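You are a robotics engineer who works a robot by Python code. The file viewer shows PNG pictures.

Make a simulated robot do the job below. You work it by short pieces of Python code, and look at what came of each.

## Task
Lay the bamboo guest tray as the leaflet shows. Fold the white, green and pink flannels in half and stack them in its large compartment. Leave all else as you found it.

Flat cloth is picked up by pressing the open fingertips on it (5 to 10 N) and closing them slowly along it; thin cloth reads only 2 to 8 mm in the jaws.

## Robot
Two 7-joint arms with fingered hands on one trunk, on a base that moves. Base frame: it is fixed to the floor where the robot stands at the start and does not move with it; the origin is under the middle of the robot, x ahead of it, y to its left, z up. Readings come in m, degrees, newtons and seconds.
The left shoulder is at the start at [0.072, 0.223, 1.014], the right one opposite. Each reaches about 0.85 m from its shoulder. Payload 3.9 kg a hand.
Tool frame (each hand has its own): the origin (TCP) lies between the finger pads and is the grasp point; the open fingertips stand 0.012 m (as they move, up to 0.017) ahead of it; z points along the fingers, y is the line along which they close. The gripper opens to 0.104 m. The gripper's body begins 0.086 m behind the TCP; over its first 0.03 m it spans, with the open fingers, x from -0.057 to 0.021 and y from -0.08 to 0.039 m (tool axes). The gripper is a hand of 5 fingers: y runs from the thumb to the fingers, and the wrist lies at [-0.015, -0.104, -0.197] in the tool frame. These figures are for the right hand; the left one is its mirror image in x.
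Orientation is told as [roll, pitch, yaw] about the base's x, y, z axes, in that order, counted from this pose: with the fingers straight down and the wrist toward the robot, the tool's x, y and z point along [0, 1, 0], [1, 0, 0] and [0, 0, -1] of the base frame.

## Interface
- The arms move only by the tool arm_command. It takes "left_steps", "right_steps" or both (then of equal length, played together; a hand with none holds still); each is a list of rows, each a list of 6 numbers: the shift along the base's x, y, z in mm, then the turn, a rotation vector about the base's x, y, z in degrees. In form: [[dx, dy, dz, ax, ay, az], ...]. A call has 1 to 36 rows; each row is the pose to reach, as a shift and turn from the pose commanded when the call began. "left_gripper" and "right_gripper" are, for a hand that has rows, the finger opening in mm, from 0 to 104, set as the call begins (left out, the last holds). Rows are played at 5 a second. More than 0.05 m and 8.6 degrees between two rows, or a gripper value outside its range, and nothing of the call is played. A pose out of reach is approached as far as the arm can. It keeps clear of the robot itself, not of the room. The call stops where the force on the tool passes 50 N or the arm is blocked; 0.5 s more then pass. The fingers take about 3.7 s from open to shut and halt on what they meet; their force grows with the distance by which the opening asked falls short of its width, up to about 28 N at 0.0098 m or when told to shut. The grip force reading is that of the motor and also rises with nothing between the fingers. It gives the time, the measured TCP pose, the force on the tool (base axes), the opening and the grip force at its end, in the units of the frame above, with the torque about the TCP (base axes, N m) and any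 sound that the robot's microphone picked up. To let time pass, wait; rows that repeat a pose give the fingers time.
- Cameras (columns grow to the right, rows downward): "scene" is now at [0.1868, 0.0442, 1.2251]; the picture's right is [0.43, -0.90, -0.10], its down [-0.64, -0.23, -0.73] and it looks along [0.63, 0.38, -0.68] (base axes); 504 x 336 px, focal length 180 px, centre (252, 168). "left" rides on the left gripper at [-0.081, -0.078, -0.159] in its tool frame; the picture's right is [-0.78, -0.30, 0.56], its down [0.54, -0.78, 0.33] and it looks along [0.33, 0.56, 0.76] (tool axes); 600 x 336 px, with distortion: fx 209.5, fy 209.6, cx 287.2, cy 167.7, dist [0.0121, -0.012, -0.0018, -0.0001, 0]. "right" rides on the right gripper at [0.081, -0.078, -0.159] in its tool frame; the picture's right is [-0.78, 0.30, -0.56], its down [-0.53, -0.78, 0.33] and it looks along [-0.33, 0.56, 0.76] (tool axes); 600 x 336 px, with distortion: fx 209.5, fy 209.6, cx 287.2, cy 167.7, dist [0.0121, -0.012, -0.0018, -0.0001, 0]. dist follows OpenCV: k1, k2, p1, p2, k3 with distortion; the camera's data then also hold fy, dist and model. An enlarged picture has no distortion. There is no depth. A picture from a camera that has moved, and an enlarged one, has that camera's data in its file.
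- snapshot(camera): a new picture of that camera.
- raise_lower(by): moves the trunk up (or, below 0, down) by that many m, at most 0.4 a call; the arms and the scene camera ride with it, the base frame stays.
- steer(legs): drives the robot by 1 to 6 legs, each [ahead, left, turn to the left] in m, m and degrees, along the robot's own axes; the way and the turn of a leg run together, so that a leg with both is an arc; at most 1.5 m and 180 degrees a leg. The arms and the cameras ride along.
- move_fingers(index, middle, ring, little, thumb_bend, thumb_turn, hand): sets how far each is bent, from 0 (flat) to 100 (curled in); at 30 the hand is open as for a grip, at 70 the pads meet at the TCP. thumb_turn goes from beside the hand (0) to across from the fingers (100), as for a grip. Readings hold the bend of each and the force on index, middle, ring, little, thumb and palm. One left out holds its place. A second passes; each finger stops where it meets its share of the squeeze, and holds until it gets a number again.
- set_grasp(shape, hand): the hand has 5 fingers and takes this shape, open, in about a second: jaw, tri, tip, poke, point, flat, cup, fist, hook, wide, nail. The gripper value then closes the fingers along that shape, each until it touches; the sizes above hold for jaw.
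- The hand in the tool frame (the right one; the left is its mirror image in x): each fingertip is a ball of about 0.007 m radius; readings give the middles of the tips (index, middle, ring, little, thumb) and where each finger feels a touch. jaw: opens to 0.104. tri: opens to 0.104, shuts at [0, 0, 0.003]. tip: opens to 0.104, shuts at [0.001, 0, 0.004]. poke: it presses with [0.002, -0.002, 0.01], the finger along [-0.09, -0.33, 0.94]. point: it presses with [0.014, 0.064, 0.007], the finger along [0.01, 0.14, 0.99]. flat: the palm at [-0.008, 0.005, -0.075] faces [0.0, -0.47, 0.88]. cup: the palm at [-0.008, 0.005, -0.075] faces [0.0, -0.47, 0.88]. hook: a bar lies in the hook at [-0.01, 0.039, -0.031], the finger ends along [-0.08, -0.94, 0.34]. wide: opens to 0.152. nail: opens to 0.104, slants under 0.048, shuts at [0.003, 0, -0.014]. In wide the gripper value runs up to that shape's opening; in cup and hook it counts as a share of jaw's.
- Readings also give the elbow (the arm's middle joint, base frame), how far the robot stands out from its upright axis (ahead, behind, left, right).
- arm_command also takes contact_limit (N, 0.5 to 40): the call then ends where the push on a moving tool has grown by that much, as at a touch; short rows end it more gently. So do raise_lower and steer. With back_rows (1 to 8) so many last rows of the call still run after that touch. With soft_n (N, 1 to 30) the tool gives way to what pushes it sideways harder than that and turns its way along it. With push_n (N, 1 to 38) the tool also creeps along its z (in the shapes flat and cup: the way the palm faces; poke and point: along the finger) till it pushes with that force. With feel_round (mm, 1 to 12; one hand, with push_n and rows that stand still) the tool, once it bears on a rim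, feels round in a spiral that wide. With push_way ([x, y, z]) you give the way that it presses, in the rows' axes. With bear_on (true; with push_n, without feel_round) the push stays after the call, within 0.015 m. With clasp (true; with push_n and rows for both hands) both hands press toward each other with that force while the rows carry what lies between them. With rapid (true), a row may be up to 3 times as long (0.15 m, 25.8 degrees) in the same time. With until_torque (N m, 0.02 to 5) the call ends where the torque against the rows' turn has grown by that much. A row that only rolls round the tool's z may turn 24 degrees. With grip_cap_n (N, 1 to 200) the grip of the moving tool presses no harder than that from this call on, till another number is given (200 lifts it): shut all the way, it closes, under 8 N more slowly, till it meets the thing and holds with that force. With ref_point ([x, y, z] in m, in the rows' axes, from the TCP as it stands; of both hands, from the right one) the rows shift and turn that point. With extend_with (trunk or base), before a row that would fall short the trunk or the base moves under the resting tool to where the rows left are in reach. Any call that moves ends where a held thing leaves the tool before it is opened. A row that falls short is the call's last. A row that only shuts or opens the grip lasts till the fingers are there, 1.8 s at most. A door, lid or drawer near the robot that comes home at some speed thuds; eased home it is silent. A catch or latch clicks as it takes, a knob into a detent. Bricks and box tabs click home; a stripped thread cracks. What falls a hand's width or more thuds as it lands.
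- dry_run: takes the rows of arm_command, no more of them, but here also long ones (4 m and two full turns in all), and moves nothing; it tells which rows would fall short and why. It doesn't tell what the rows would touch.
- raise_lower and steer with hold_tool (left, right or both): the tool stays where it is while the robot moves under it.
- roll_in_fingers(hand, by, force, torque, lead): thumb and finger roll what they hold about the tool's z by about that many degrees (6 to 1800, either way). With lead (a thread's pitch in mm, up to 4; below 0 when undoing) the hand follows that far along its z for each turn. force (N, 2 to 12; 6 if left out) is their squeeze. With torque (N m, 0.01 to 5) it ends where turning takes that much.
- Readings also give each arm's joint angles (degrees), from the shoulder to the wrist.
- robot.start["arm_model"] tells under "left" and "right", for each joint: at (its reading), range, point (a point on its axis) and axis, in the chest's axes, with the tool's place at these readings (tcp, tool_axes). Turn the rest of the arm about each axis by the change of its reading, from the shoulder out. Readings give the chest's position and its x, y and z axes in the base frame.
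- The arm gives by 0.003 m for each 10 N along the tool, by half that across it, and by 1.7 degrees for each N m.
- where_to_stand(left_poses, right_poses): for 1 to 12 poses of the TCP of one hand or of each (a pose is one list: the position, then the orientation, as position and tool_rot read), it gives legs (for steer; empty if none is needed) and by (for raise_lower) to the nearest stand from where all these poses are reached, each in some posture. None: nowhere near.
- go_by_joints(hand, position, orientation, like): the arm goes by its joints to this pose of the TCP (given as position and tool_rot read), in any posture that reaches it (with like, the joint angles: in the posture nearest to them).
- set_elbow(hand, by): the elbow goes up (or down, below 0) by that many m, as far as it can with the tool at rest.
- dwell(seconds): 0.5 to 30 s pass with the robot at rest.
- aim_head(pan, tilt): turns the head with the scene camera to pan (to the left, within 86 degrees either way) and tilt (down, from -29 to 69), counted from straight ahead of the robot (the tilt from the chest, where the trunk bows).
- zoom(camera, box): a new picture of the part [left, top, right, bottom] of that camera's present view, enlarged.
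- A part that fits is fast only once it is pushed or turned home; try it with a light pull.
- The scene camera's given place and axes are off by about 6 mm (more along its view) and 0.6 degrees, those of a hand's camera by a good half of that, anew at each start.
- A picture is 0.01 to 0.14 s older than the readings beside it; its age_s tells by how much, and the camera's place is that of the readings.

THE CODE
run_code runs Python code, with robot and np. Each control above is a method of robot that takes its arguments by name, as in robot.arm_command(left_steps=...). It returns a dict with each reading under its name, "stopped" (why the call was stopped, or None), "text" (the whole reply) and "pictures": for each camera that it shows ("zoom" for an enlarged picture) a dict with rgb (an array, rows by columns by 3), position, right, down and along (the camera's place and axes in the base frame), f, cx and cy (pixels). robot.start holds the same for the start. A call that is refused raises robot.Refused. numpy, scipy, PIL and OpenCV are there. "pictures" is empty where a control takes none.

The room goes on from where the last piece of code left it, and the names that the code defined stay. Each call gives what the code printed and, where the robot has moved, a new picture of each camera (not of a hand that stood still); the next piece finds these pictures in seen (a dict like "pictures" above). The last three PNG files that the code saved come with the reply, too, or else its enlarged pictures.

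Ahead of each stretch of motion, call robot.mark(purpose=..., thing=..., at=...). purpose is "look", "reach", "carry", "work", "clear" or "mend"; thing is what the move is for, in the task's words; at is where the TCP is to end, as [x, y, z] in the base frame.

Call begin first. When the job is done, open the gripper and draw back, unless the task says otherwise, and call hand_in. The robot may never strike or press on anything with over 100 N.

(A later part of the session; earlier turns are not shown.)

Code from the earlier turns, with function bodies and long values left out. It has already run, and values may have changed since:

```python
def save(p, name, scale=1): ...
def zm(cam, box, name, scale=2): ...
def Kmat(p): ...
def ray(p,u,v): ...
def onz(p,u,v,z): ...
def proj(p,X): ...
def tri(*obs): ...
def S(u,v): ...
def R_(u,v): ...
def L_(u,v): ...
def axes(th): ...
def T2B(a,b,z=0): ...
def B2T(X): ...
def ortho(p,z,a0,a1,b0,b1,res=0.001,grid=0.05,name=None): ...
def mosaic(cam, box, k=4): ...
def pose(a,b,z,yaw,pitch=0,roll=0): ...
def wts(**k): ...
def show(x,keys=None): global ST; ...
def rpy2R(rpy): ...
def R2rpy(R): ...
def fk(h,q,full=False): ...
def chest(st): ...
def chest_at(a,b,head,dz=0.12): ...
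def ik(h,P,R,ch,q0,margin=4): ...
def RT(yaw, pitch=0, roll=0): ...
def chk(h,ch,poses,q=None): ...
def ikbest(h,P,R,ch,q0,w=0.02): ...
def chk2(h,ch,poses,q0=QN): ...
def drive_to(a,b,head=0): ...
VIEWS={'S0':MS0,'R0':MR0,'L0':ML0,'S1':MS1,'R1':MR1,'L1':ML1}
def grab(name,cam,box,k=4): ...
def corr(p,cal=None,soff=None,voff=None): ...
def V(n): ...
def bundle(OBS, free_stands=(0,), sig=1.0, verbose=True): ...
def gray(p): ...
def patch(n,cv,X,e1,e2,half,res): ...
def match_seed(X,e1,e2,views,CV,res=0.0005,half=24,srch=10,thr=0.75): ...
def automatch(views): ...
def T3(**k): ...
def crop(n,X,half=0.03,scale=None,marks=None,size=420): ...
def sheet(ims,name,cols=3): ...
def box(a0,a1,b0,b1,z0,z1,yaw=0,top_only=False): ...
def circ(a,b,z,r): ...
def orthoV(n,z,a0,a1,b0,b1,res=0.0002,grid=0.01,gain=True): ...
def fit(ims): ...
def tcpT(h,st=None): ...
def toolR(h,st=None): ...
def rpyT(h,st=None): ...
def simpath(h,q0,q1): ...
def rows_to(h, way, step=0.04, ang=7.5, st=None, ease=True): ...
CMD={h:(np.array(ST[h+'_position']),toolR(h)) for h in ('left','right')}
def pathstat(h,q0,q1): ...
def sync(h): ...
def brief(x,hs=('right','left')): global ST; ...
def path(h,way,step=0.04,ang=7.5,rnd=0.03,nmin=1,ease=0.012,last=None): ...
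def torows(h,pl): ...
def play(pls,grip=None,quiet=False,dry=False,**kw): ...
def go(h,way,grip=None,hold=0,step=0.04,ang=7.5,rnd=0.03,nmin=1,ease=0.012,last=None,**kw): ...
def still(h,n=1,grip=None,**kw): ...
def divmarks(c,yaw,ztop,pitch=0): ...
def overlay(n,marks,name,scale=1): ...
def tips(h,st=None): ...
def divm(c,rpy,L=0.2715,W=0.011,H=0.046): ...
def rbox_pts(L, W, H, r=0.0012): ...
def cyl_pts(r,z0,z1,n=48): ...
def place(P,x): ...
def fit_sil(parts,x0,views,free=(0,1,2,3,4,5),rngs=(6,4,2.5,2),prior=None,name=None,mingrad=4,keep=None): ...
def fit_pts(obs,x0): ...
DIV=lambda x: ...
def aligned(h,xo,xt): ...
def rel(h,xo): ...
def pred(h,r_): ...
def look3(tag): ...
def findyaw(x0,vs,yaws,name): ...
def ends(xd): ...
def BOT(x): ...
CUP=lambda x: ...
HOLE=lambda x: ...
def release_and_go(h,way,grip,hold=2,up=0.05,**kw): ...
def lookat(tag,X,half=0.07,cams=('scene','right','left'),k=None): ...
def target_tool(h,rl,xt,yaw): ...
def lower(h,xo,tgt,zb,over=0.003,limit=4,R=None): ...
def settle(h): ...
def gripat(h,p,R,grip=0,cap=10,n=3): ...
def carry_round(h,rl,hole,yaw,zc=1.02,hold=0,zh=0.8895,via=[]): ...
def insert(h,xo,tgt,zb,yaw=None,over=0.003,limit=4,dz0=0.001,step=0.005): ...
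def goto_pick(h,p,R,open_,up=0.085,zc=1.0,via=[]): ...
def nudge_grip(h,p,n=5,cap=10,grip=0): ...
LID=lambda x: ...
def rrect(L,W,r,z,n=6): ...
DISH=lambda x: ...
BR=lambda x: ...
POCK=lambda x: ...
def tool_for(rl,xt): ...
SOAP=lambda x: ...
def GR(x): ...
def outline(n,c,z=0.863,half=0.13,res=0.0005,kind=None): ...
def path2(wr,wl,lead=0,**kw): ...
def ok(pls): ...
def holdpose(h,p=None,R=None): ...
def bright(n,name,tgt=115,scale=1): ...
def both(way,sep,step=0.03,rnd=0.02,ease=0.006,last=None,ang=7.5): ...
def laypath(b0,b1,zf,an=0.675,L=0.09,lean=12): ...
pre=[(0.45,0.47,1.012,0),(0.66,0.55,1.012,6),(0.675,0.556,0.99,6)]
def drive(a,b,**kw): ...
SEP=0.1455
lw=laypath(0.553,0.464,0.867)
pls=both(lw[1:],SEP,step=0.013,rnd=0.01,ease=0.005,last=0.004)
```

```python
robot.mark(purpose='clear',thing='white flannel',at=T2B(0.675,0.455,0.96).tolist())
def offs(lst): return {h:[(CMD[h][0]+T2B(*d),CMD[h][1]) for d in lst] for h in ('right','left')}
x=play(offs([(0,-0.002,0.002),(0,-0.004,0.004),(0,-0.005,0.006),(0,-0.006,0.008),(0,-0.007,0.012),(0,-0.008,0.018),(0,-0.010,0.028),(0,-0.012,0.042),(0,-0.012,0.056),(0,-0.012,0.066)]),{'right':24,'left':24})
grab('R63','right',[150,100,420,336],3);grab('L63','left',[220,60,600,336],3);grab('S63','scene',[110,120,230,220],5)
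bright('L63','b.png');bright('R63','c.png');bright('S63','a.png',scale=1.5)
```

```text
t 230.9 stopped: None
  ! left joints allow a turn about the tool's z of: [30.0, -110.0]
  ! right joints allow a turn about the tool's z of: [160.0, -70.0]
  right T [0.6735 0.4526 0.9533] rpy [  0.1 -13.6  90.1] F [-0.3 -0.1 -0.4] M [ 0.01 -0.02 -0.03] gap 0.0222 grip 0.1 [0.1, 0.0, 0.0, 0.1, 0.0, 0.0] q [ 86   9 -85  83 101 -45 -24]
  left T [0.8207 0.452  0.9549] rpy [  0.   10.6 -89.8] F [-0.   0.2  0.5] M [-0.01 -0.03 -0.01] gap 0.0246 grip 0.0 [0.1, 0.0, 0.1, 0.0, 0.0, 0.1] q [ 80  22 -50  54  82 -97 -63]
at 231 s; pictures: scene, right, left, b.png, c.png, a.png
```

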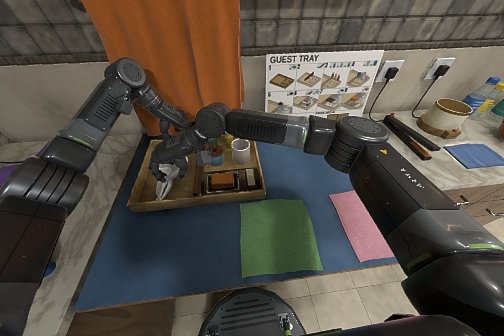

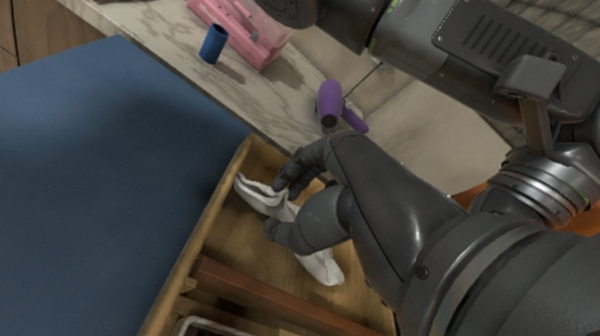

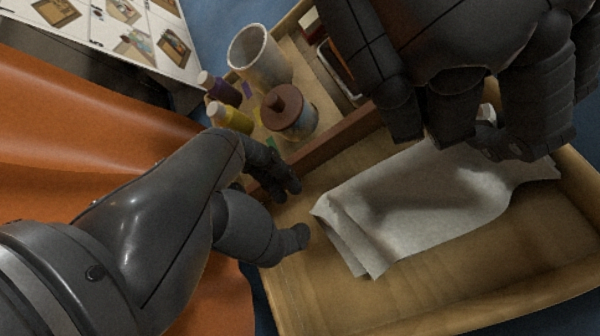

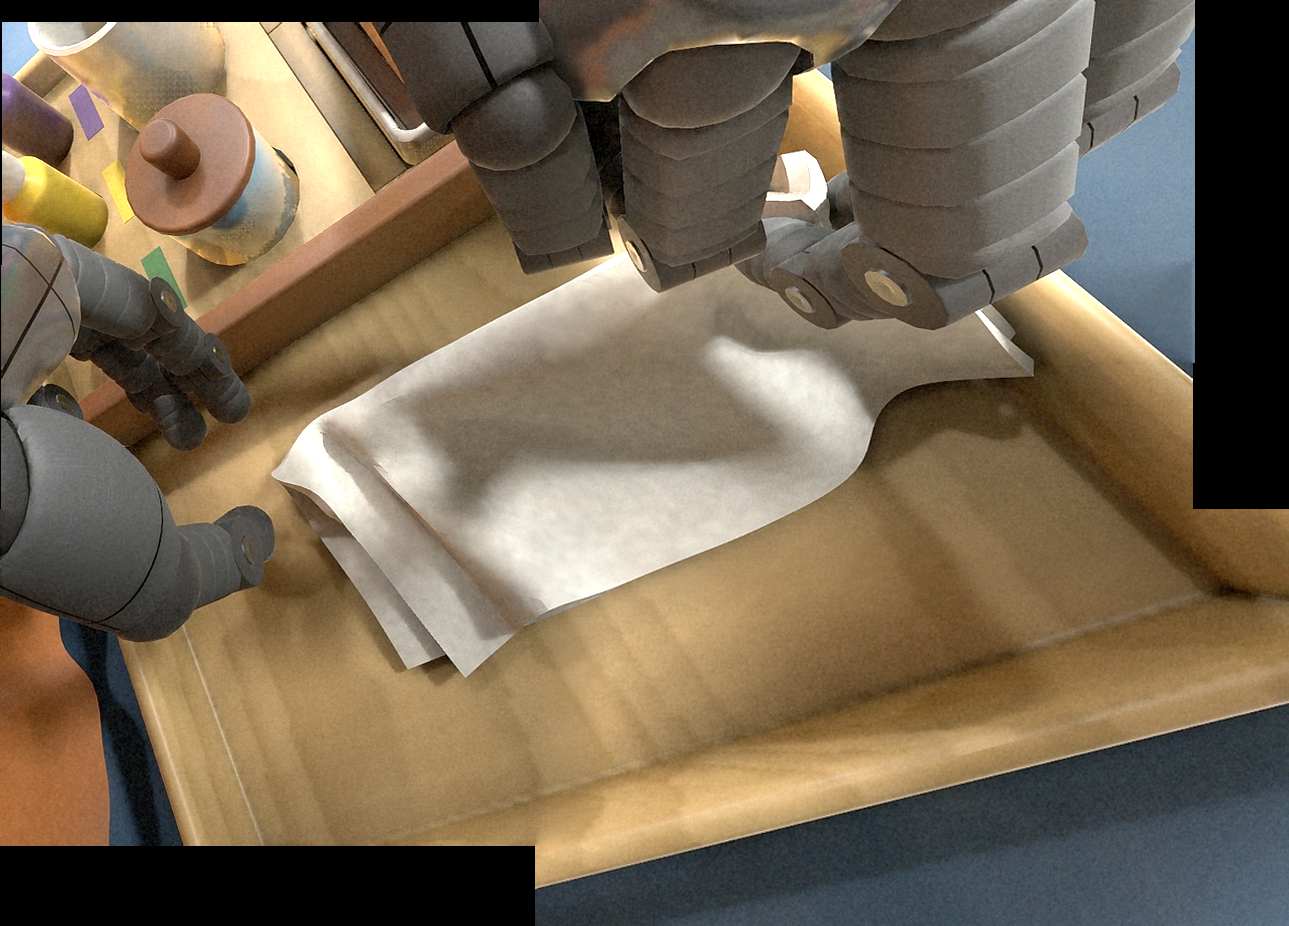

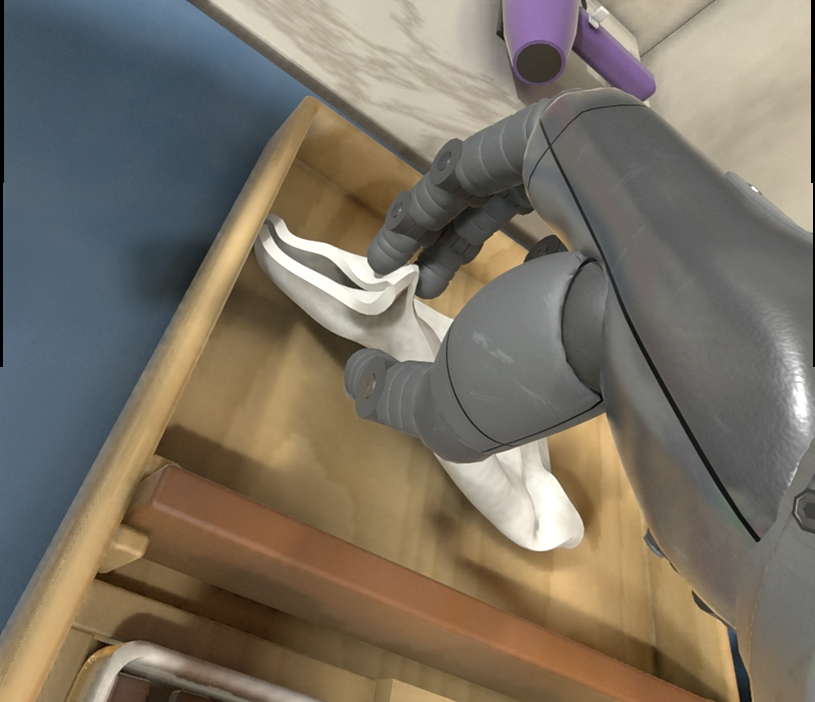

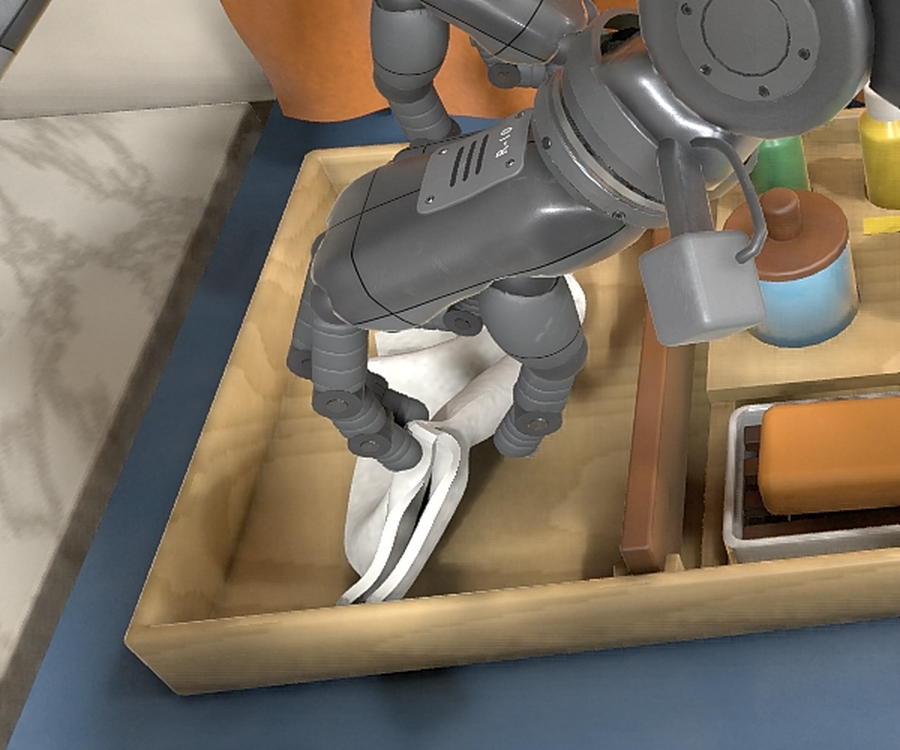

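```python
for n,pts in (('L62',[(329,778),(269,758),(700,682),(1195,430)]),('L63',[(466,677),(407,669),(275,475),(830,490),(1033,372),(480,318)])):
    print(n,[B2T(onz(V(n),*uv,0.873)).round(3)[:2] for uv in pts])
print(T3(L63=(1033,372),R63=(274,215)),T3(R63=(415,267),S63=(412/1.5,422/1.5)))
print(tips('right'),ST['right_bend'])
sheet(fit([orthoV(n,0.873,0.62,0.92,0.38,0.59,0.0005,grid=0.02) for n in ('L62','L63','R63','S63')]),'a.png',4)
```

```text
L62 [array([0.833, 0.55 ]), array([0.848, 0.541]), array([0.742, 0.556]), array([0.651, 0.544])]
L63 [array([0.804, 0.539]), array([0.822, 0.531]), array([0.836, 0.448]), array([0.684, 0.529]), array([0.631, 0.521]), array([0.734, 0.434])]
(array([0.6386, 0.5191, 0.8875]), [0.0011, 0.0011]) (array([0.6708, 0.4658, 0.9618]), [0.0004, 0.0004])
[array([0.666 , 0.4713, 0.9536]), array([0.683 , 0.4719, 0.954 ]), array([0.6987, 0.432 , 1.005 ]), array([0.7088, 0.431 , 1.0114]), array([0.6739, 0.4341, 0.945 ])] [61.0, 61.0, 95.0, 96.0, 62.0, 100.0]
at 231 s; pictures: a.png
```

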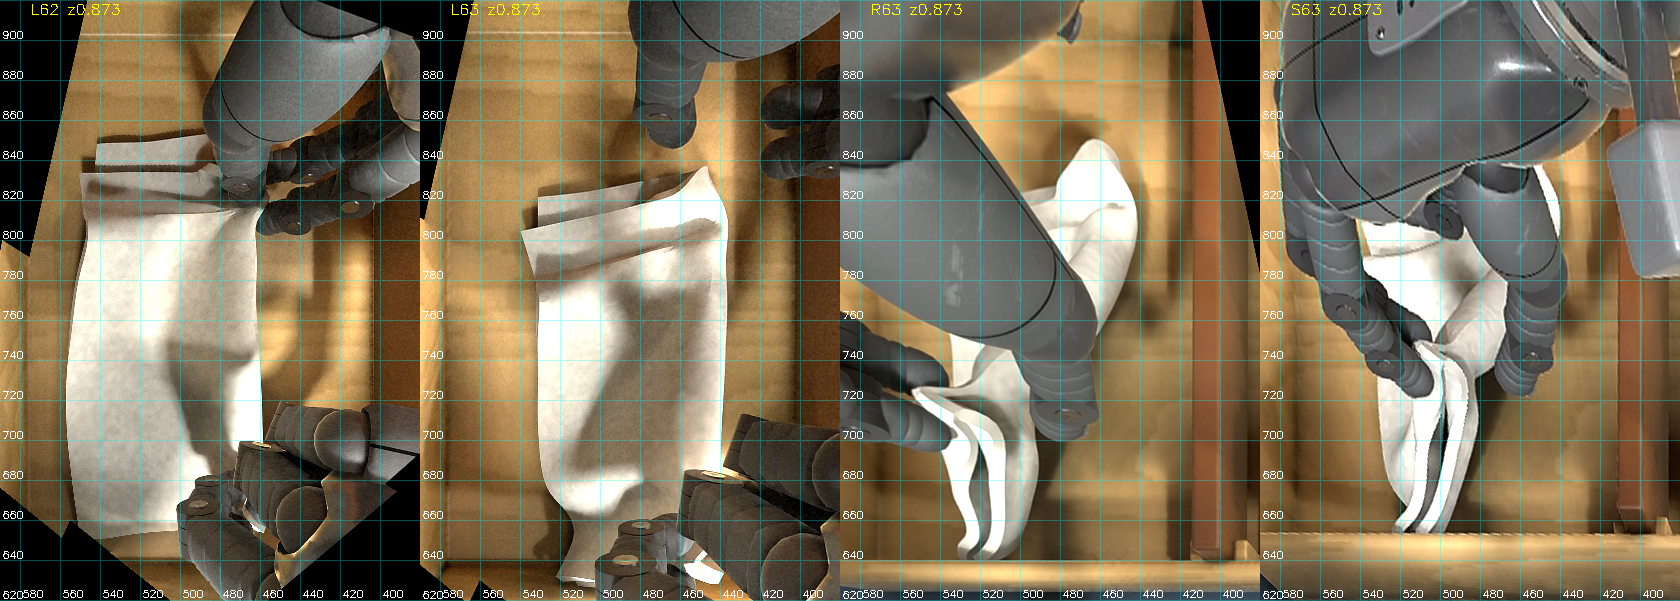

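```python
robot.mark(purpose='mend',thing='white flannel',at=T2B(0.836,0.494,0.887).tolist())
sync('left');sync('right')
Rl=RT(-78,-1.5)
pl=path('left',[((0.808,0.48,0.925),Rl),((0.808,0.48,0.892),Rl)],step=0.015,ease=0.006,last=0.004,rnd=0.015)
pr=path('right',[((0.676,0.462,0.945),RT(90,-6))],step=0.015,ease=0.003,nmin=len(pl))
assert ok({'left':pl,'right':pr})
x=play({'left':pl,'right':pr})
x=play({'left':[CMD['left']]*5},push_n=2.5);print(tips('left'))
```

```text
t 233.0 stopped: None
  ! left joints allow a turn about the tool's z of: [40.0, -60.0]
  ! right joints allow a turn about the tool's z of: [130.0, -60.0]
  left T [0.8079 0.4793 0.8912] rpy [  0.2  -1.6 -78.1] F [-0.   0.2  0.2] M [-0.01 -0.   -0.02] gap 0.0246 grip 0.1 [0.1, 0.0, 0.1, 0.1, 0.0, 0.0] q [ 64  32 -42  65  86 -84 -58]
  right T [0.6763 0.4616 0.9457] rpy [-0.2 -6.1 90.2] F [-0.3 -0.2  0. ] M [ 0.02 -0.03 -0.03] gap 0.0222 grip 0.1 [0.0, 0.1, 0.0, 0.0, 0.1, 0.0] q [ 89   4 -87  77 100 -51 -22]
t 234.4 stopped: None
  ! left joints allow a turn about the tool's z of: [40.0, -60.0]
  left T [0.8079 0.4796 0.8871] rpy [  0.2  -1.6 -78.1] F [-0.1  0.3  1.4] M [-0.01 -0.03  0.02] gap 0.0246 grip 0.2 [0.0, 0.0, 0.1, 0.0, 0.0, 0.0] q [ 64  32 -42  64  86 -84 -58]
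[array([0.8036, 0.4581, 0.8836]), array([0.8209, 0.4622, 0.8843]), array([0.8306, 0.4928, 0.9428]), array([0.8412, 0.4962, 0.9487]), array([0.8038, 0.4993, 0.8834])]
at 234 s; pictures: scene, right, left
```

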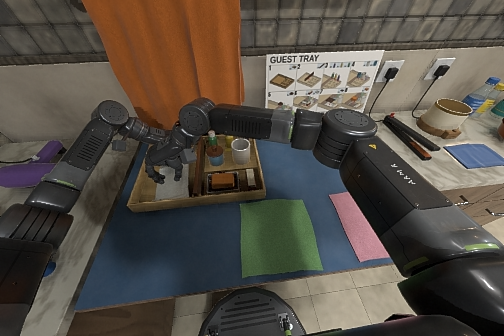

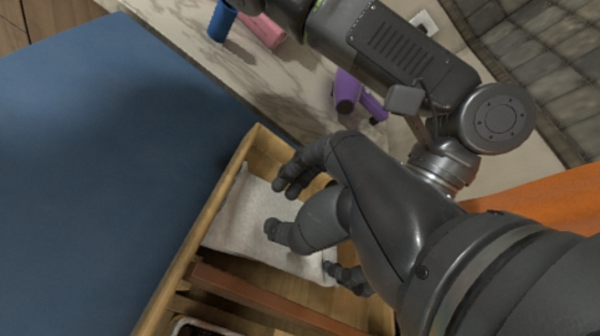

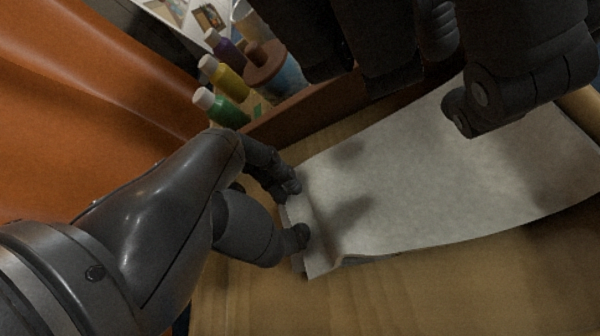

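```python
print(tcpT('left'),rpyT('left'),tcpT('right'),rpyT('right'))
print([k for k in VIEWS][-12:])
```

```text
[0.8079 0.4796 0.8871] [  0.2  -1.6 -78.1] [0.6763 0.4617 0.9458] [-0.2 -6.1 90.2]
['R59', 'L59', 'R60', 'L60', 'S60', 'L61', 'R62', 'L62', 'S62', 'R63', 'L63', 'S63']
at 234 s; pictures: none, as the robot has not moved
```

```python
n=lookat('64',(0.74,0.48,0.875),0.16)
print(n)
sheet(fit([orthoV(x,0.876,0.60,0.93,0.37,0.60,0.0005,0.02) for x in n]),'a.png',3)
sheet([crop(x,(0.74,0.48,0.88),0.15,size=600) for x in n],'b.png',3)
```

```text
['S64', 'R64', 'L64']
at 234 s; pictures: a.png, b.png
```

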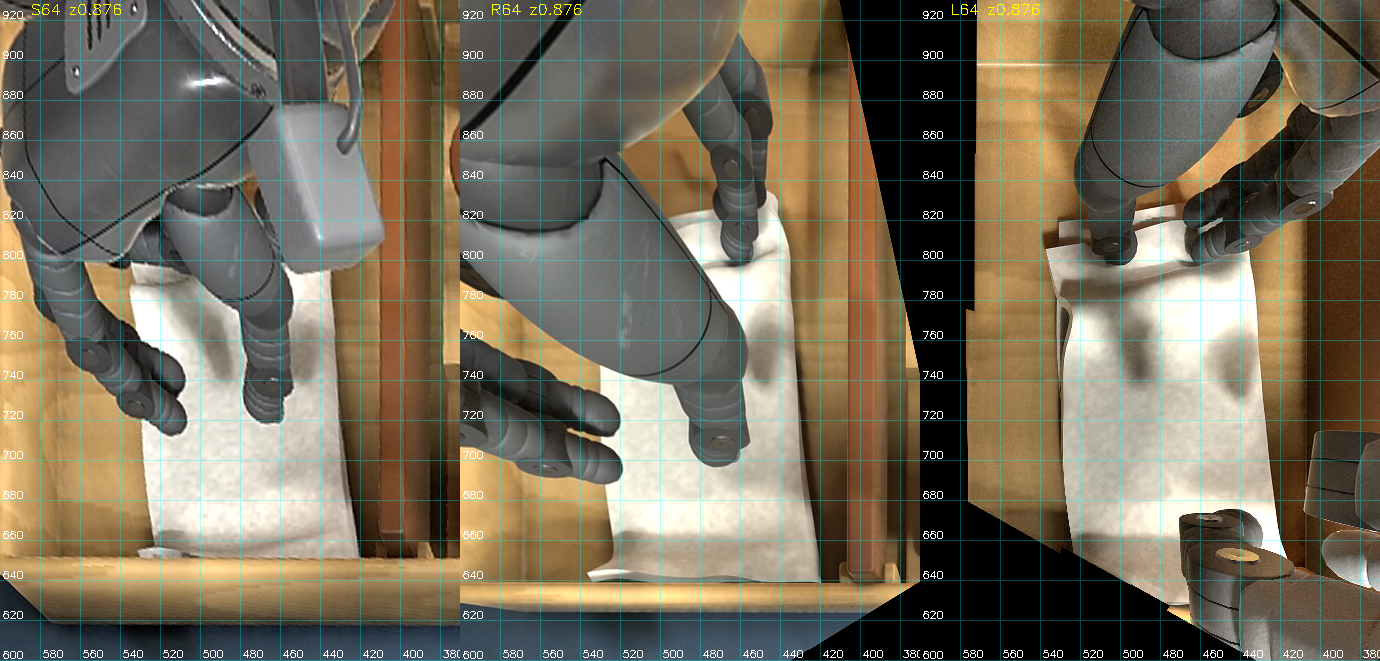

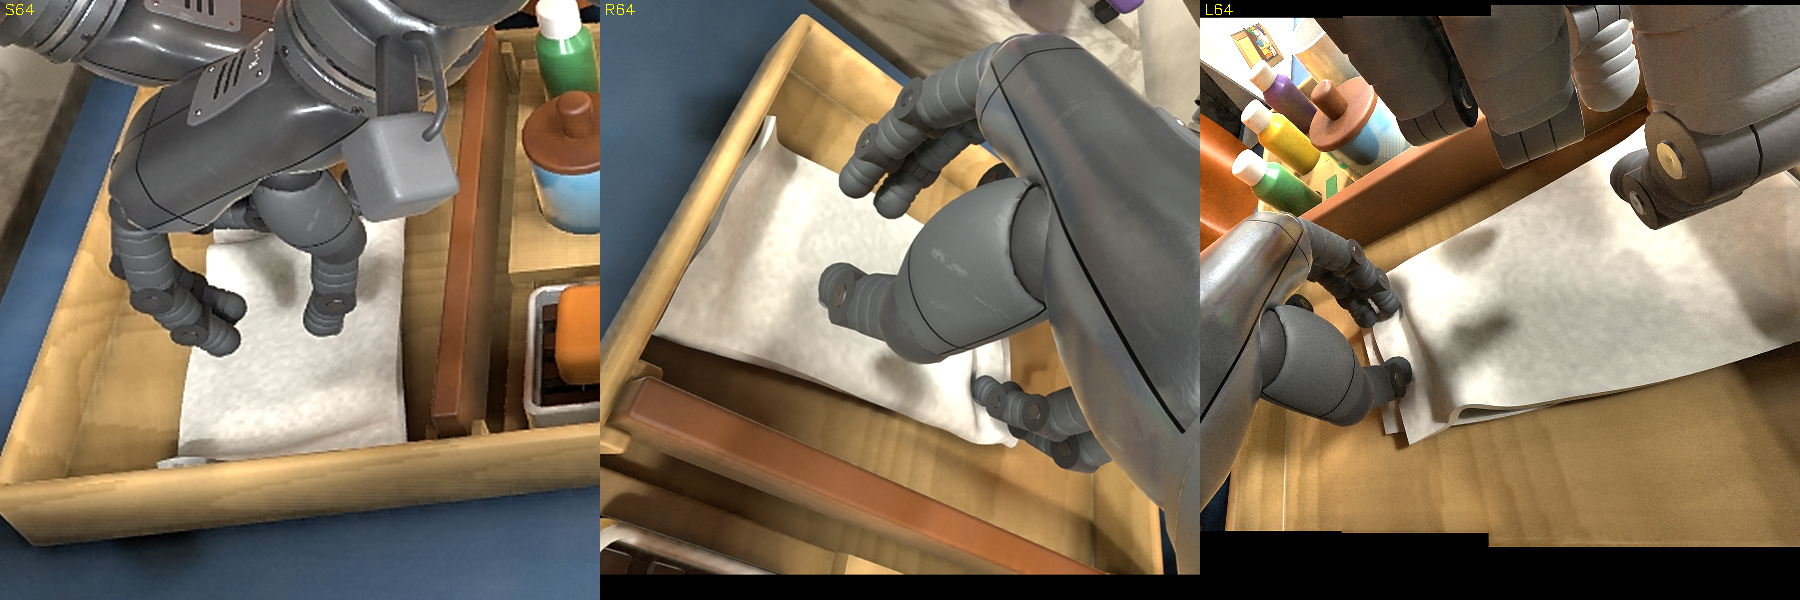

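```python
robot.mark(purpose="mend",thing="white flannel: draw it off the tray's front wall",at=T2B(0.838,0.491,0.887).tolist())
p=B2T(CMD['left'][0]);print(p,tcpT('left'))
pl=path('left',[((p[0]+0.030,p[1]+0.011,p[2]),CMD['left'][1])],step=0.006,ease=0.003,last=0.003)
print(len(pl),ok({'left':pl}))
x=play({'left':pl},push_n=2.5)
n=lookat('65',(0.75,0.48,0.875),0.16)
sheet(fit([orthoV(x,0.876,0.60,0.93,0.37,0.60,0.0005,0.02) for x in n]),'a.png',3)
sheet([crop(x,(0.75,0.48,0.88),0.15,size=600) for x in n],'b.png',3)
```

```text
[0.8079 0.4796 0.8871] [0.8079 0.4796 0.8871]
7 True
t 236.4 stopped: None
  ! left joints allow a turn about the tool's z of: [20.0, -80.0]
  left T [0.8381 0.4905 0.8859] rpy [  0.2  -1.5 -78. ] F [-0.8  0.3  2. ] M [-0.07 -0.02  0.01] gap 0.0242 grip 0.0 [0.0, 0.0, 0.0, 0.0, 0.1, 0.0] q [ 69  27 -43  51  86 -85 -66]
at 236 s; pictures: scene, left, a.png, b.png
```

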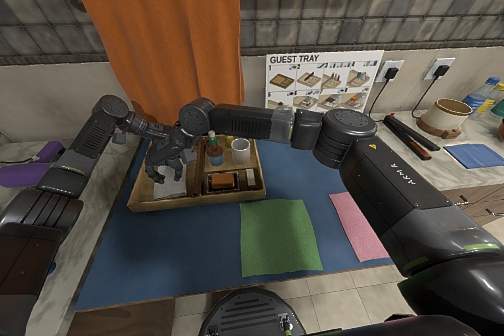

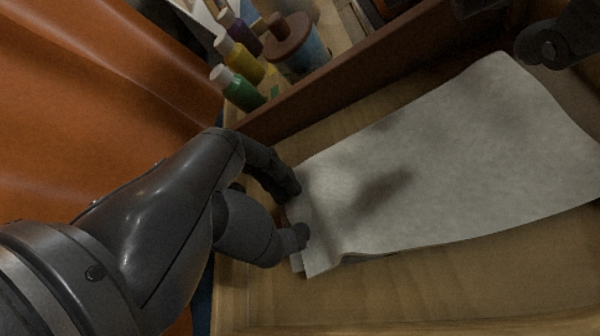

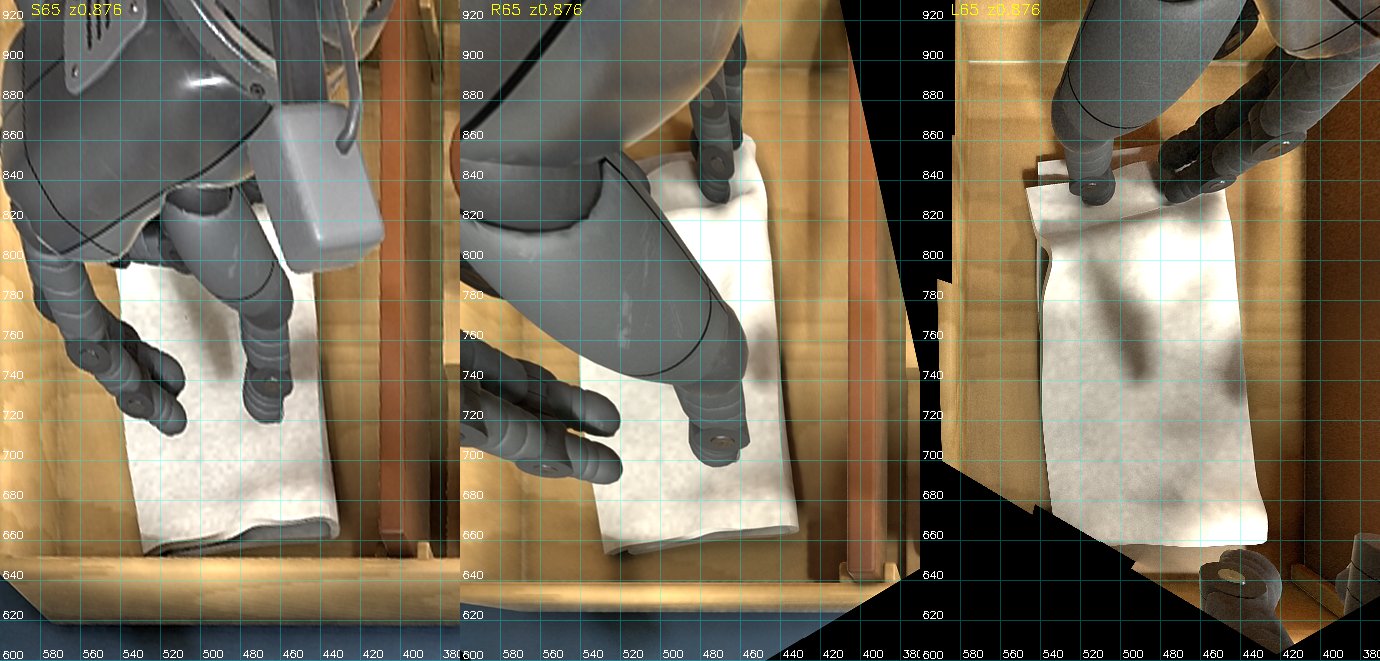

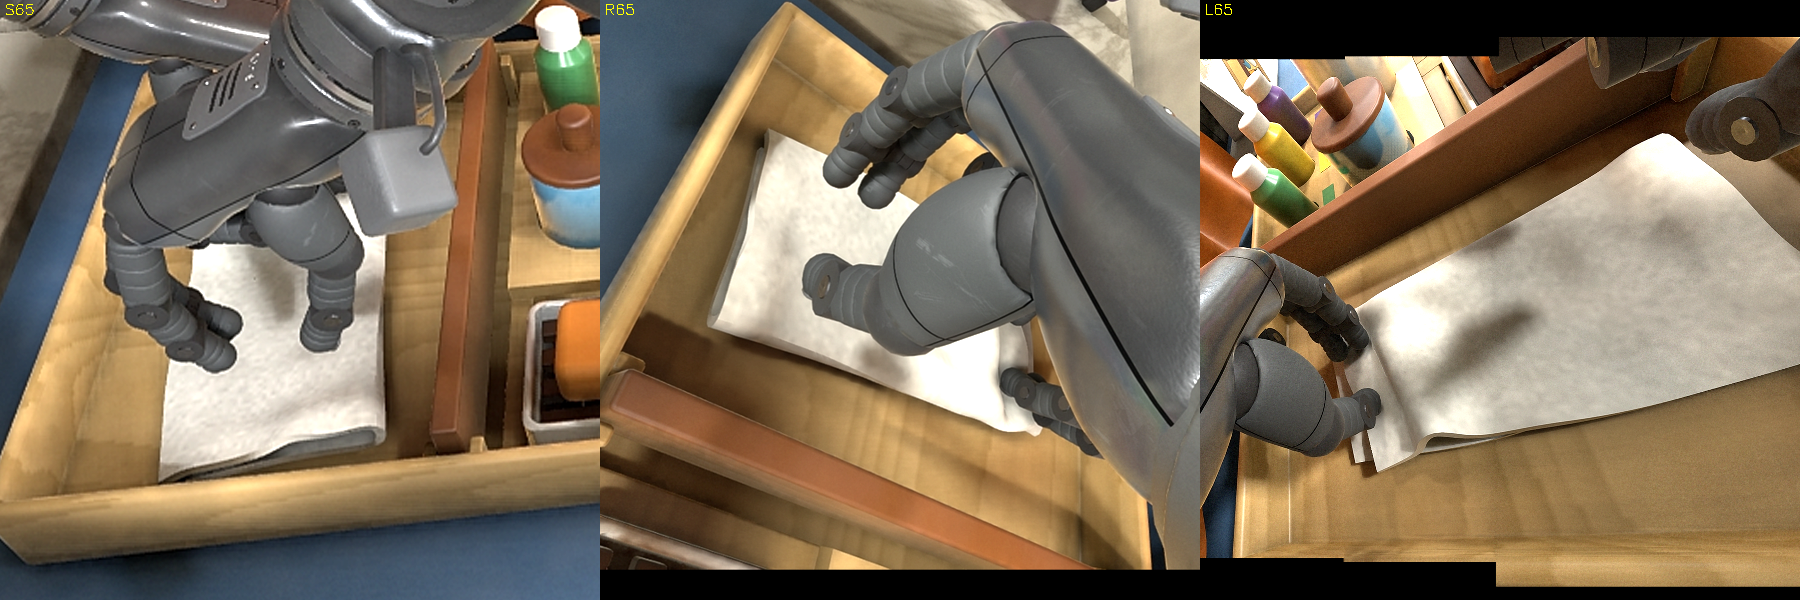

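```python
ywg=np.degrees(np.arctan2(0.1685-0.1785,0.585-0.437));print(ywg)
da,db=0.227-0.14,0.2756-0.20
wr=[((0.665,0.46,0.975),RT(90,-3)),((0.555,0.42,0.99),RT(90,-1.5)),((0.437+da,0.1785+db,0.985),RT(90+ywg,-1.5))]
wl=[((0.836,0.49,0.975),RT(-82,-1.5)),((0.705,0.43,0.99),RT(-90,-1.5)),((0.584+da,0.1685+db,0.985),RT(-90+ywg,-1.5))]
pls=path2(wr,wl,step=0.035,rnd=0.04)
print(len(pls['right']),len(pls['left']),ok(pls))
for r,l in zip(pls['right'],pls['left']): print(B2T(r[0]).round(3),B2T(l[0]).round(3),(B2T(l[0])-B2T(r[0])).round(3))
for st in [(0.14,0.20),(0.16,0.20),(0.18,0.22),(0.14,0.275)]:
    print(st);ch=chest_at(*st,0)
    chk2('right',ch,[('pick',0.437,0.1785,0.874,90+ywg,-1.5),('up',0.437,0.1785,1.014,90+ywg,-1.5)])
    chk2('left',ch,[('pick',0.584,0.1685,0.874,-90+ywg,-1.5),('up',0.584,0.1685,1.014,-90+ywg,-1.5)])
```

```text
-3.8654611698517405
15 15 True
[0.673 0.461 0.953] [0.838 0.49  0.897] [ 0.165  0.029 -0.056]
[0.667 0.46  0.967] [0.837 0.49  0.919] [ 0.171  0.03  -0.048]
[0.649 0.454 0.977] [0.835 0.489 0.95 ] [ 0.186  0.035 -0.027]
[0.626 0.446 0.98 ] [0.823 0.484 0.971] [ 0.197  0.038 -0.01 ]
[0.603 0.438 0.983] [0.799 0.473 0.979] [ 0.195  0.035 -0.004]
[0.581 0.429 0.986] [0.769 0.459 0.983] [ 0.188  0.031 -0.004]
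[0.564 0.415 0.988] [0.74  0.446 0.986] [ 0.176  0.031 -0.002]
[0.553 0.397 0.989] [0.716 0.429 0.988] [ 0.163  0.031 -0.001]
[0.547 0.375 0.989] [0.701 0.404 0.989] [0.155 0.029 0.001]
[0.542 0.351 0.988] [0.694 0.372 0.988] [0.152 0.022 0.001]
[0.538 0.327 0.987] [0.689 0.341 0.988] [0.151 0.014 0.   ]
[0.533 0.303 0.986] [0.683 0.309 0.987] [0.15  0.006 0.   ]
[0.529 0.279 0.986] [0.677 0.277 0.986] [ 0.148 -0.002  0.   ]
[0.526 0.262 0.985] [0.673 0.255 0.985] [ 0.147 -0.007  0.   ]
[0.524 0.254 0.985] [0.671 0.244 0.985] [ 0.147 -0.01   0.   ]
(0.14, 0.2)
  pick       err   0.0 [ 64.  43. -75. 131.  72. -61.  -3.] elbow [ 0.39 -0.23  1.03]
  up         err   0.0 [ 91.  42. -73. 131.  96. -64.   4.] elbow [ 0.42 -0.23  1.14]
  pick       err   0.0 [ 71.  23. -73.  91.  90. -65. -34.] elbow [0.46 0.54 1.03]
  up         err   0.0 [ 88.  23. -72.  92. 103. -71. -27.] elbow [0.48 0.54 1.13]
(0.16, 0.2)
  pick       err   0.0 [ 64.  43. -76. 134.  69. -61.   1.] elbow [ 0.41 -0.23  1.02]
  up         err   0.0 [ 91.  43. -73. 135.  95. -64.   8.] elbow [ 0.44 -0.23  1.14]
  pick       err   0.0 [ 71.  25. -74.  96.  88. -64. -30.] elbow [0.47 0.55 1.03]
  up         err   0.0 [ 88.  25. -72.  97. 102. -70. -23.] elbow [0.49 0.55 1.13]
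(0.18, 0.22)
  pick       err   0.0 [ 61.  48. -75. 139.  69. -61.   1.] elbow [ 0.41 -0.23  1.03]
  up         err   0.0 [ 91.  47. -72. 140.  97. -64.   8.] elbow [ 0.44 -0.23  1.14]
  pick       err   0.0 [ 71.  23. -75.  99.  85. -63. -25.] elbow [0.49 0.56 1.03]
  up         err   0.0 [ 89.  23. -73. 100. 100. -69. -18.] elbow [0.52 0.55 1.13]
(0.14, 0.275)
  pick       err   0.0 [ 58.  57. -68. 133.  82. -59. -17.] elbow [ 0.33 -0.21  1.04]
  up         err   0.0 [ 86.  57. -67. 134. 105. -67. -10.] elbow [ 0.36 -0.21  1.13]
  pick       err   0.0 [ 74.  12. -76.  83.  87. -62. -30.] elbow [0.47 0.55 1.04]
  up         err   0.0 [ 90.  11. -74.  84. 100. -69. -24.] elbow [0.49 0.55 1.13]
at 236 s; pictures: scene
```

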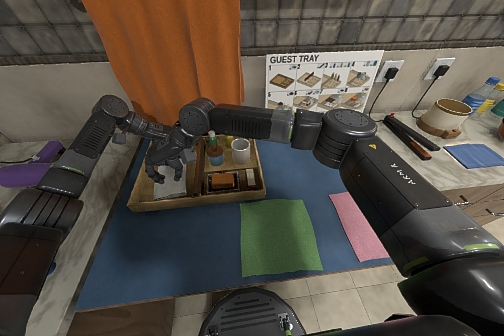

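```python
robot.mark(purpose="reach",thing="green flannel",at=T2B(0.437,0.1785,0.88).tolist())
x=play(pls,{'right':38,'left':38})
n=lookat('66',(0.75,0.48,0.875),0.16,cams=('scene',))
sheet(fit([orthoV(x,0.876,0.60,0.93,0.37,0.60,0.0005,0.02) for x in n]),'a.png',1)
sheet([crop(x,(0.75,0.48,0.88),0.15,size=700) for x in n],'b.png',1)
```

```text
t 240.7 stopped: None
  ! left joints allow a turn about the tool's z of: [140.0, -110.0]
  ! right joints allow a turn about the tool's z of: [40.0, -190.0]
  right T [0.525  0.2544 0.9852] rpy [-0.3 -1.9 86.1] F [-0.2 -0.  -0.1] M [-0.   -0.03 -0.01] gap 0.0343 grip 0.1 [0.1, 0.0, 0.1, 0.0, 0.1, 0.1] q [ 99  44 -89 132  94 -52   4]
  left T [0.6707 0.2441 0.9846] rpy [  0.1  -1.6 -94. ] F [-0.2  0.3  0.4] M [-0.03 -0.03  0.02] gap 0.0386 grip 0.0 [0.0, 0.0, 0.0, 0.0, 0.0, 0.1] q [ 69  16 -49  93  84 -88 -28]
at 241 s; pictures: scene, right, left, a.png, b.png
```

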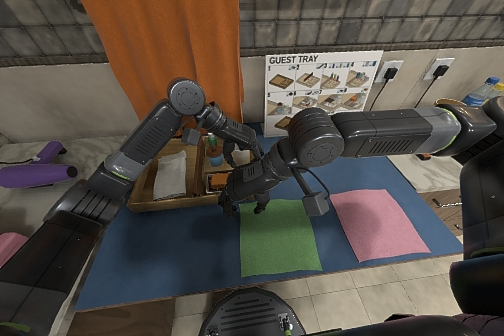

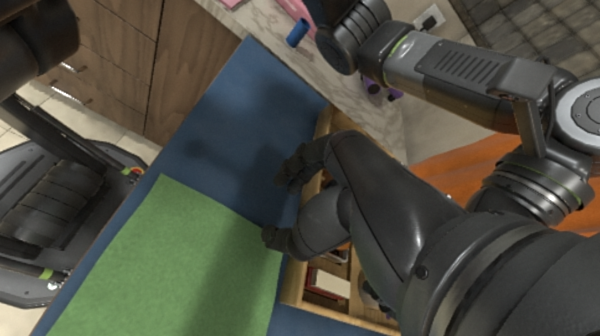

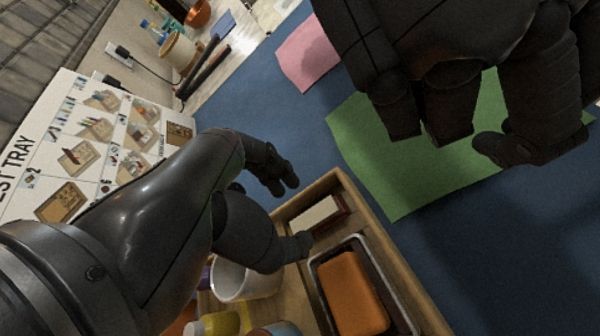

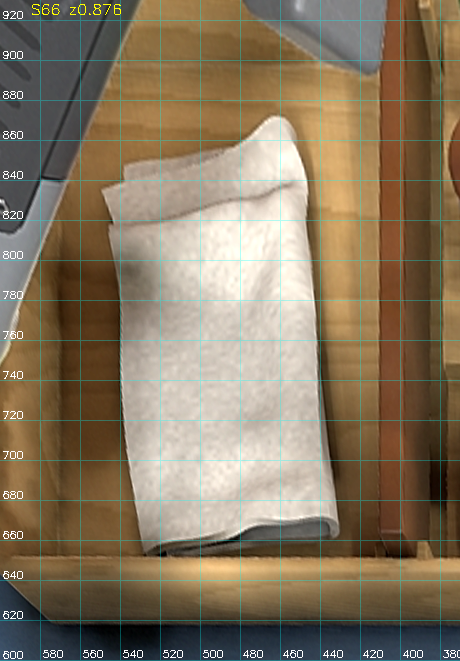

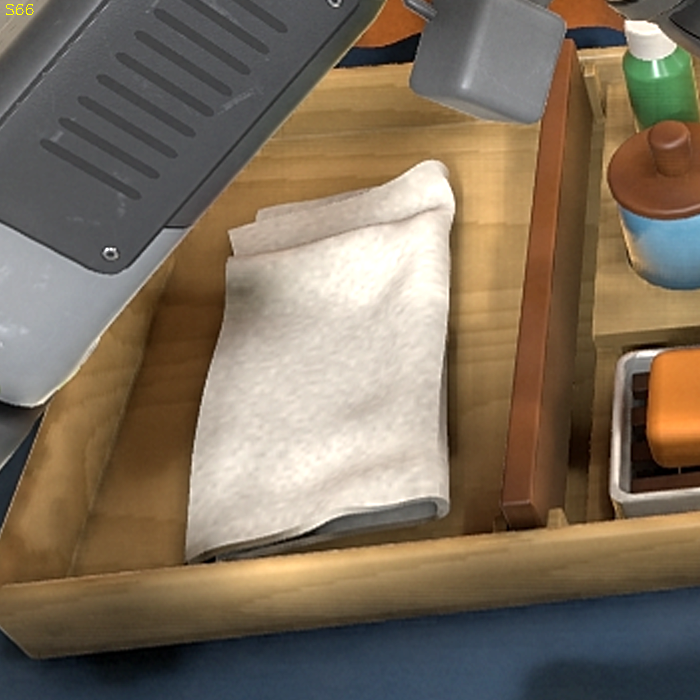

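```python
x=drive(0.14,0.20)
print(tcpT('right'),rpyT('right'),tcpT('left'),rpyT('left'))
n=lookat('67',(0.516,0.174,0.863),0.14)
print(n)
sheet(fit([orthoV(x,0.863,0.39,0.65,0.04,0.31,0.0006,0.02) for x in n]),'a.png',3)
```

```text
leg [-0.087 -0.076  0.1  ]
t 242.6 stopped: None
  right T [0.4403 0.1794 0.9852] rpy [-0.1 -1.7 86. ] F [-0.1 -0.  -0.1] M [ 0.   -0.01 -0.01] gap 0.0343 grip 0.1 [0.1, 0.1, 0.1, 0.0, 0.1, 0.0] q [ 99  44 -89 132  94 -52   4]
  left T [0.5861 0.1694 0.9842] rpy [ -0.1  -1.4 -94.1] F [-0.   0.1  0.1] M [-0.02 -0.02  0.01] gap 0.0386 grip 0.2 [0.0, 0.0, 0.0, 0.0, 0.0, 0.0] q [ 69  15 -49  93  84 -88 -28]
base [0.1459 0.2004] 25.3
[0.4403 0.1794 0.9852] [-0.1 -1.7 86. ] [0.5861 0.1694 0.9842] [ -0.1  -1.4 -94.1]
['S67', 'R67', 'L67']
at 243 s; pictures: scene, right, left, a.png
```

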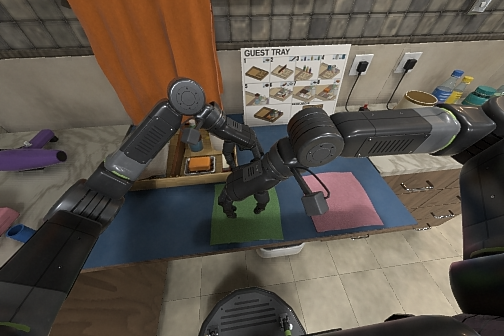

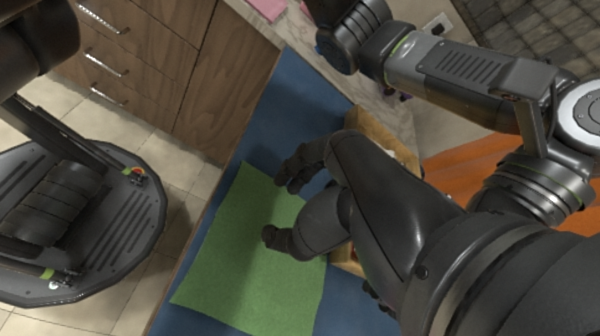

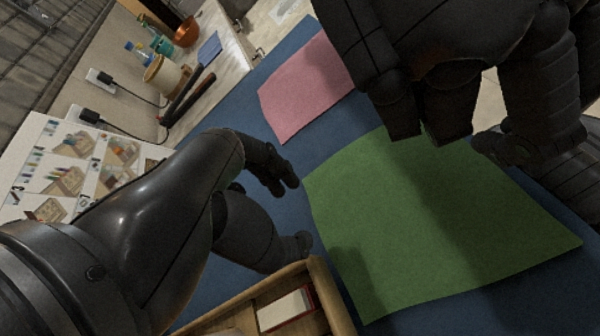

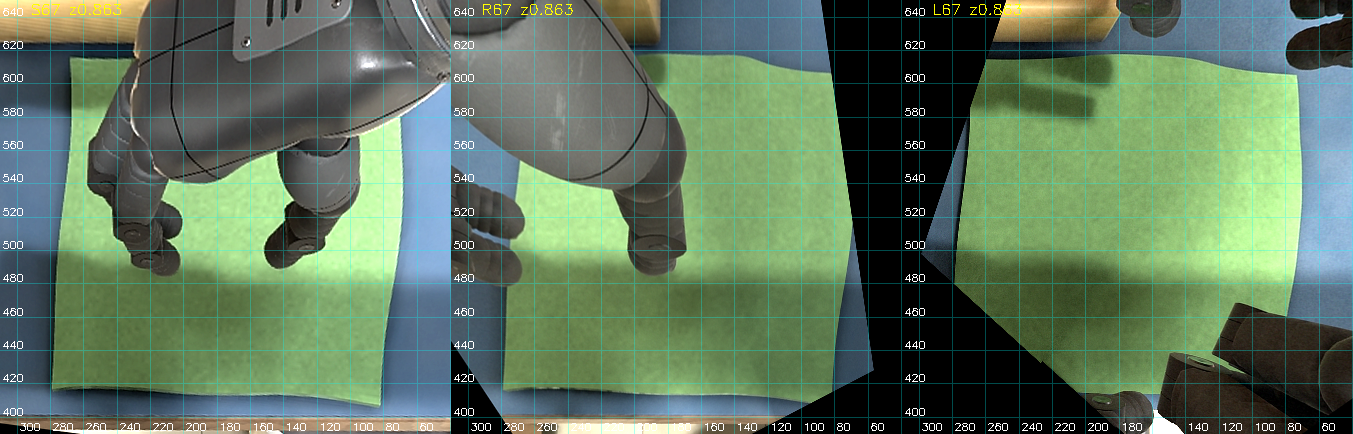

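```python
print(tips('left'))
wr=[((0.437,0.179,0.881),RT(90+ywg,-1.5))];wl=[((0.583,0.1695,0.881),RT(-90+ywg,-1.5))]
pls=path2(wr,wl,step=0.03,last=0.006)
print(len(pls['right']),ok(pls))
x=play(pls,{'right':38,'left':38})
print(tips('left'),tips('right'))
```

```text
[array([0.5753, 0.144 , 0.9811]), array([0.5929, 0.143 , 0.9809]), array([0.6119, 0.1756, 1.0398]), array([0.6231, 0.1759, 1.0456]), array([0.5878, 0.1968, 0.9802])]
7 True
t 244.3 stopped: None
  ! left joints allow a turn about the tool's z of: [140.0, -110.0]
  ! right joints allow a turn about the tool's z of: [130.0, -200.0]
  right T [0.4377 0.1795 0.8814] rpy [-0.1 -1.8 86. ] F [-0.3 -0.1  0.1] M [-0.01 -0.04 -0.02] gap 0.0343 grip 0.1 [0.0, 0.0, 0.0, 0.0, 0.0, 0.0] q [ 87  43 -99 131  74 -44   5]
  left T [0.5821 0.1694 0.8803] rpy [ -0.1  -1.4 -94.2] F [-0.2  0.5  0.3] M [-0.06 -0.04  0.02] gap 0.0386 grip 0.1 [0.0, 0.0, 0.0, 0.0, 0.1, 0.0] q [ 58  18 -53  93  77 -80 -35]
[array([0.5713, 0.144 , 0.8772]), array([0.5889, 0.143 , 0.877 ]), array([0.6079, 0.1756, 0.9359]), array([0.6191, 0.1759, 0.9417]), array([0.5838, 0.1968, 0.8763])] [array([0.432 , 0.2065, 0.8781]), array([0.4484, 0.2057, 0.8786]), array([0.462 , 0.1682, 0.9363]), array([0.472 , 0.1678, 0.9428]), array([0.4367, 0.152 , 0.8782])]
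at 244 s; pictures: scene, right, left
```

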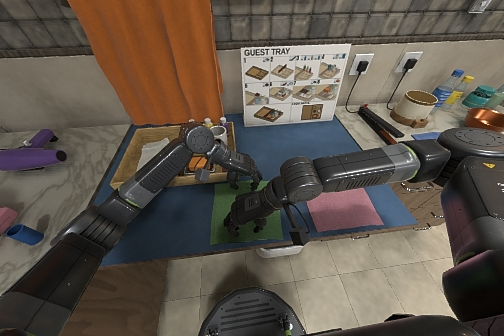

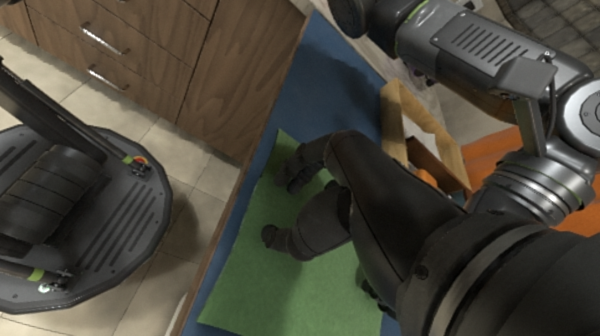

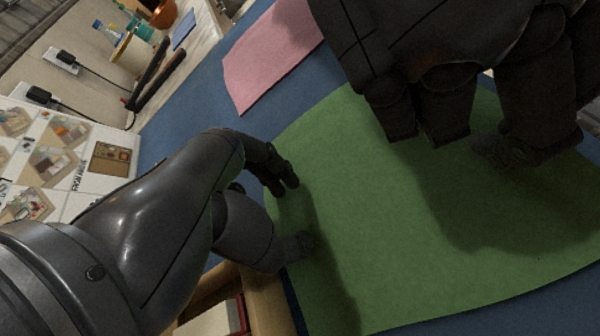

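```python
robot.mark(purpose="work",thing="green flannel: pinch up its middle line to fold it in half",at=T2B(0.437,0.179,0.874).tolist())
x=play({h:[CMD[h]]*5 for h in ('right','left')},push_n=7)
if x['stopped'] is None and min(x['right_force'][2],x['left_force'][2])>4 if 'right_force' in x else False:
    x=play({h:[CMD[h]]*10 for h in ('right','left')},{'right':0,'left':0},push_n=7,grip_cap_n=16)
else: print([k for k in x if 'force' in k])
```

```text
t 245.9 stopped: None
  ! left joints allow a turn about the tool's z of: [140.0, -110.0]
  ! right joints allow a turn about the tool's z of: [130.0, -200.0]
  right T [0.4376 0.1795 0.8741] rpy [-0.3 -1.7 86. ] F [ 0.5 -0.9  5.4] M [-0.11 -0.04 -0.02] gap 0.0386 grip 0.0 [0.0, 0.1, 0.1, 0.1, 0.0, 0.0] q [  86   43 -100  131   73  -44    5]
  left T [0.5821 0.1688 0.8736] rpy [  0.   -1.3 -94.1] F [-0.1  1.3  8.3] M [ 0.13 -0.03  0.01] gap 0.039 grip 0.1 [0.0, 0.0, 0.0, 0.1, 0.1, 0.1] q [ 58  17 -54  92  77 -80 -35]
['left_ft_force', 'left_mean force', 'left_grasp_force', 'left_finger forces', 'right_ft_force', 'right_mean force', 'right_grasp_force', 'right_finger forces']
at 246 s; pictures: scene, right, left
```

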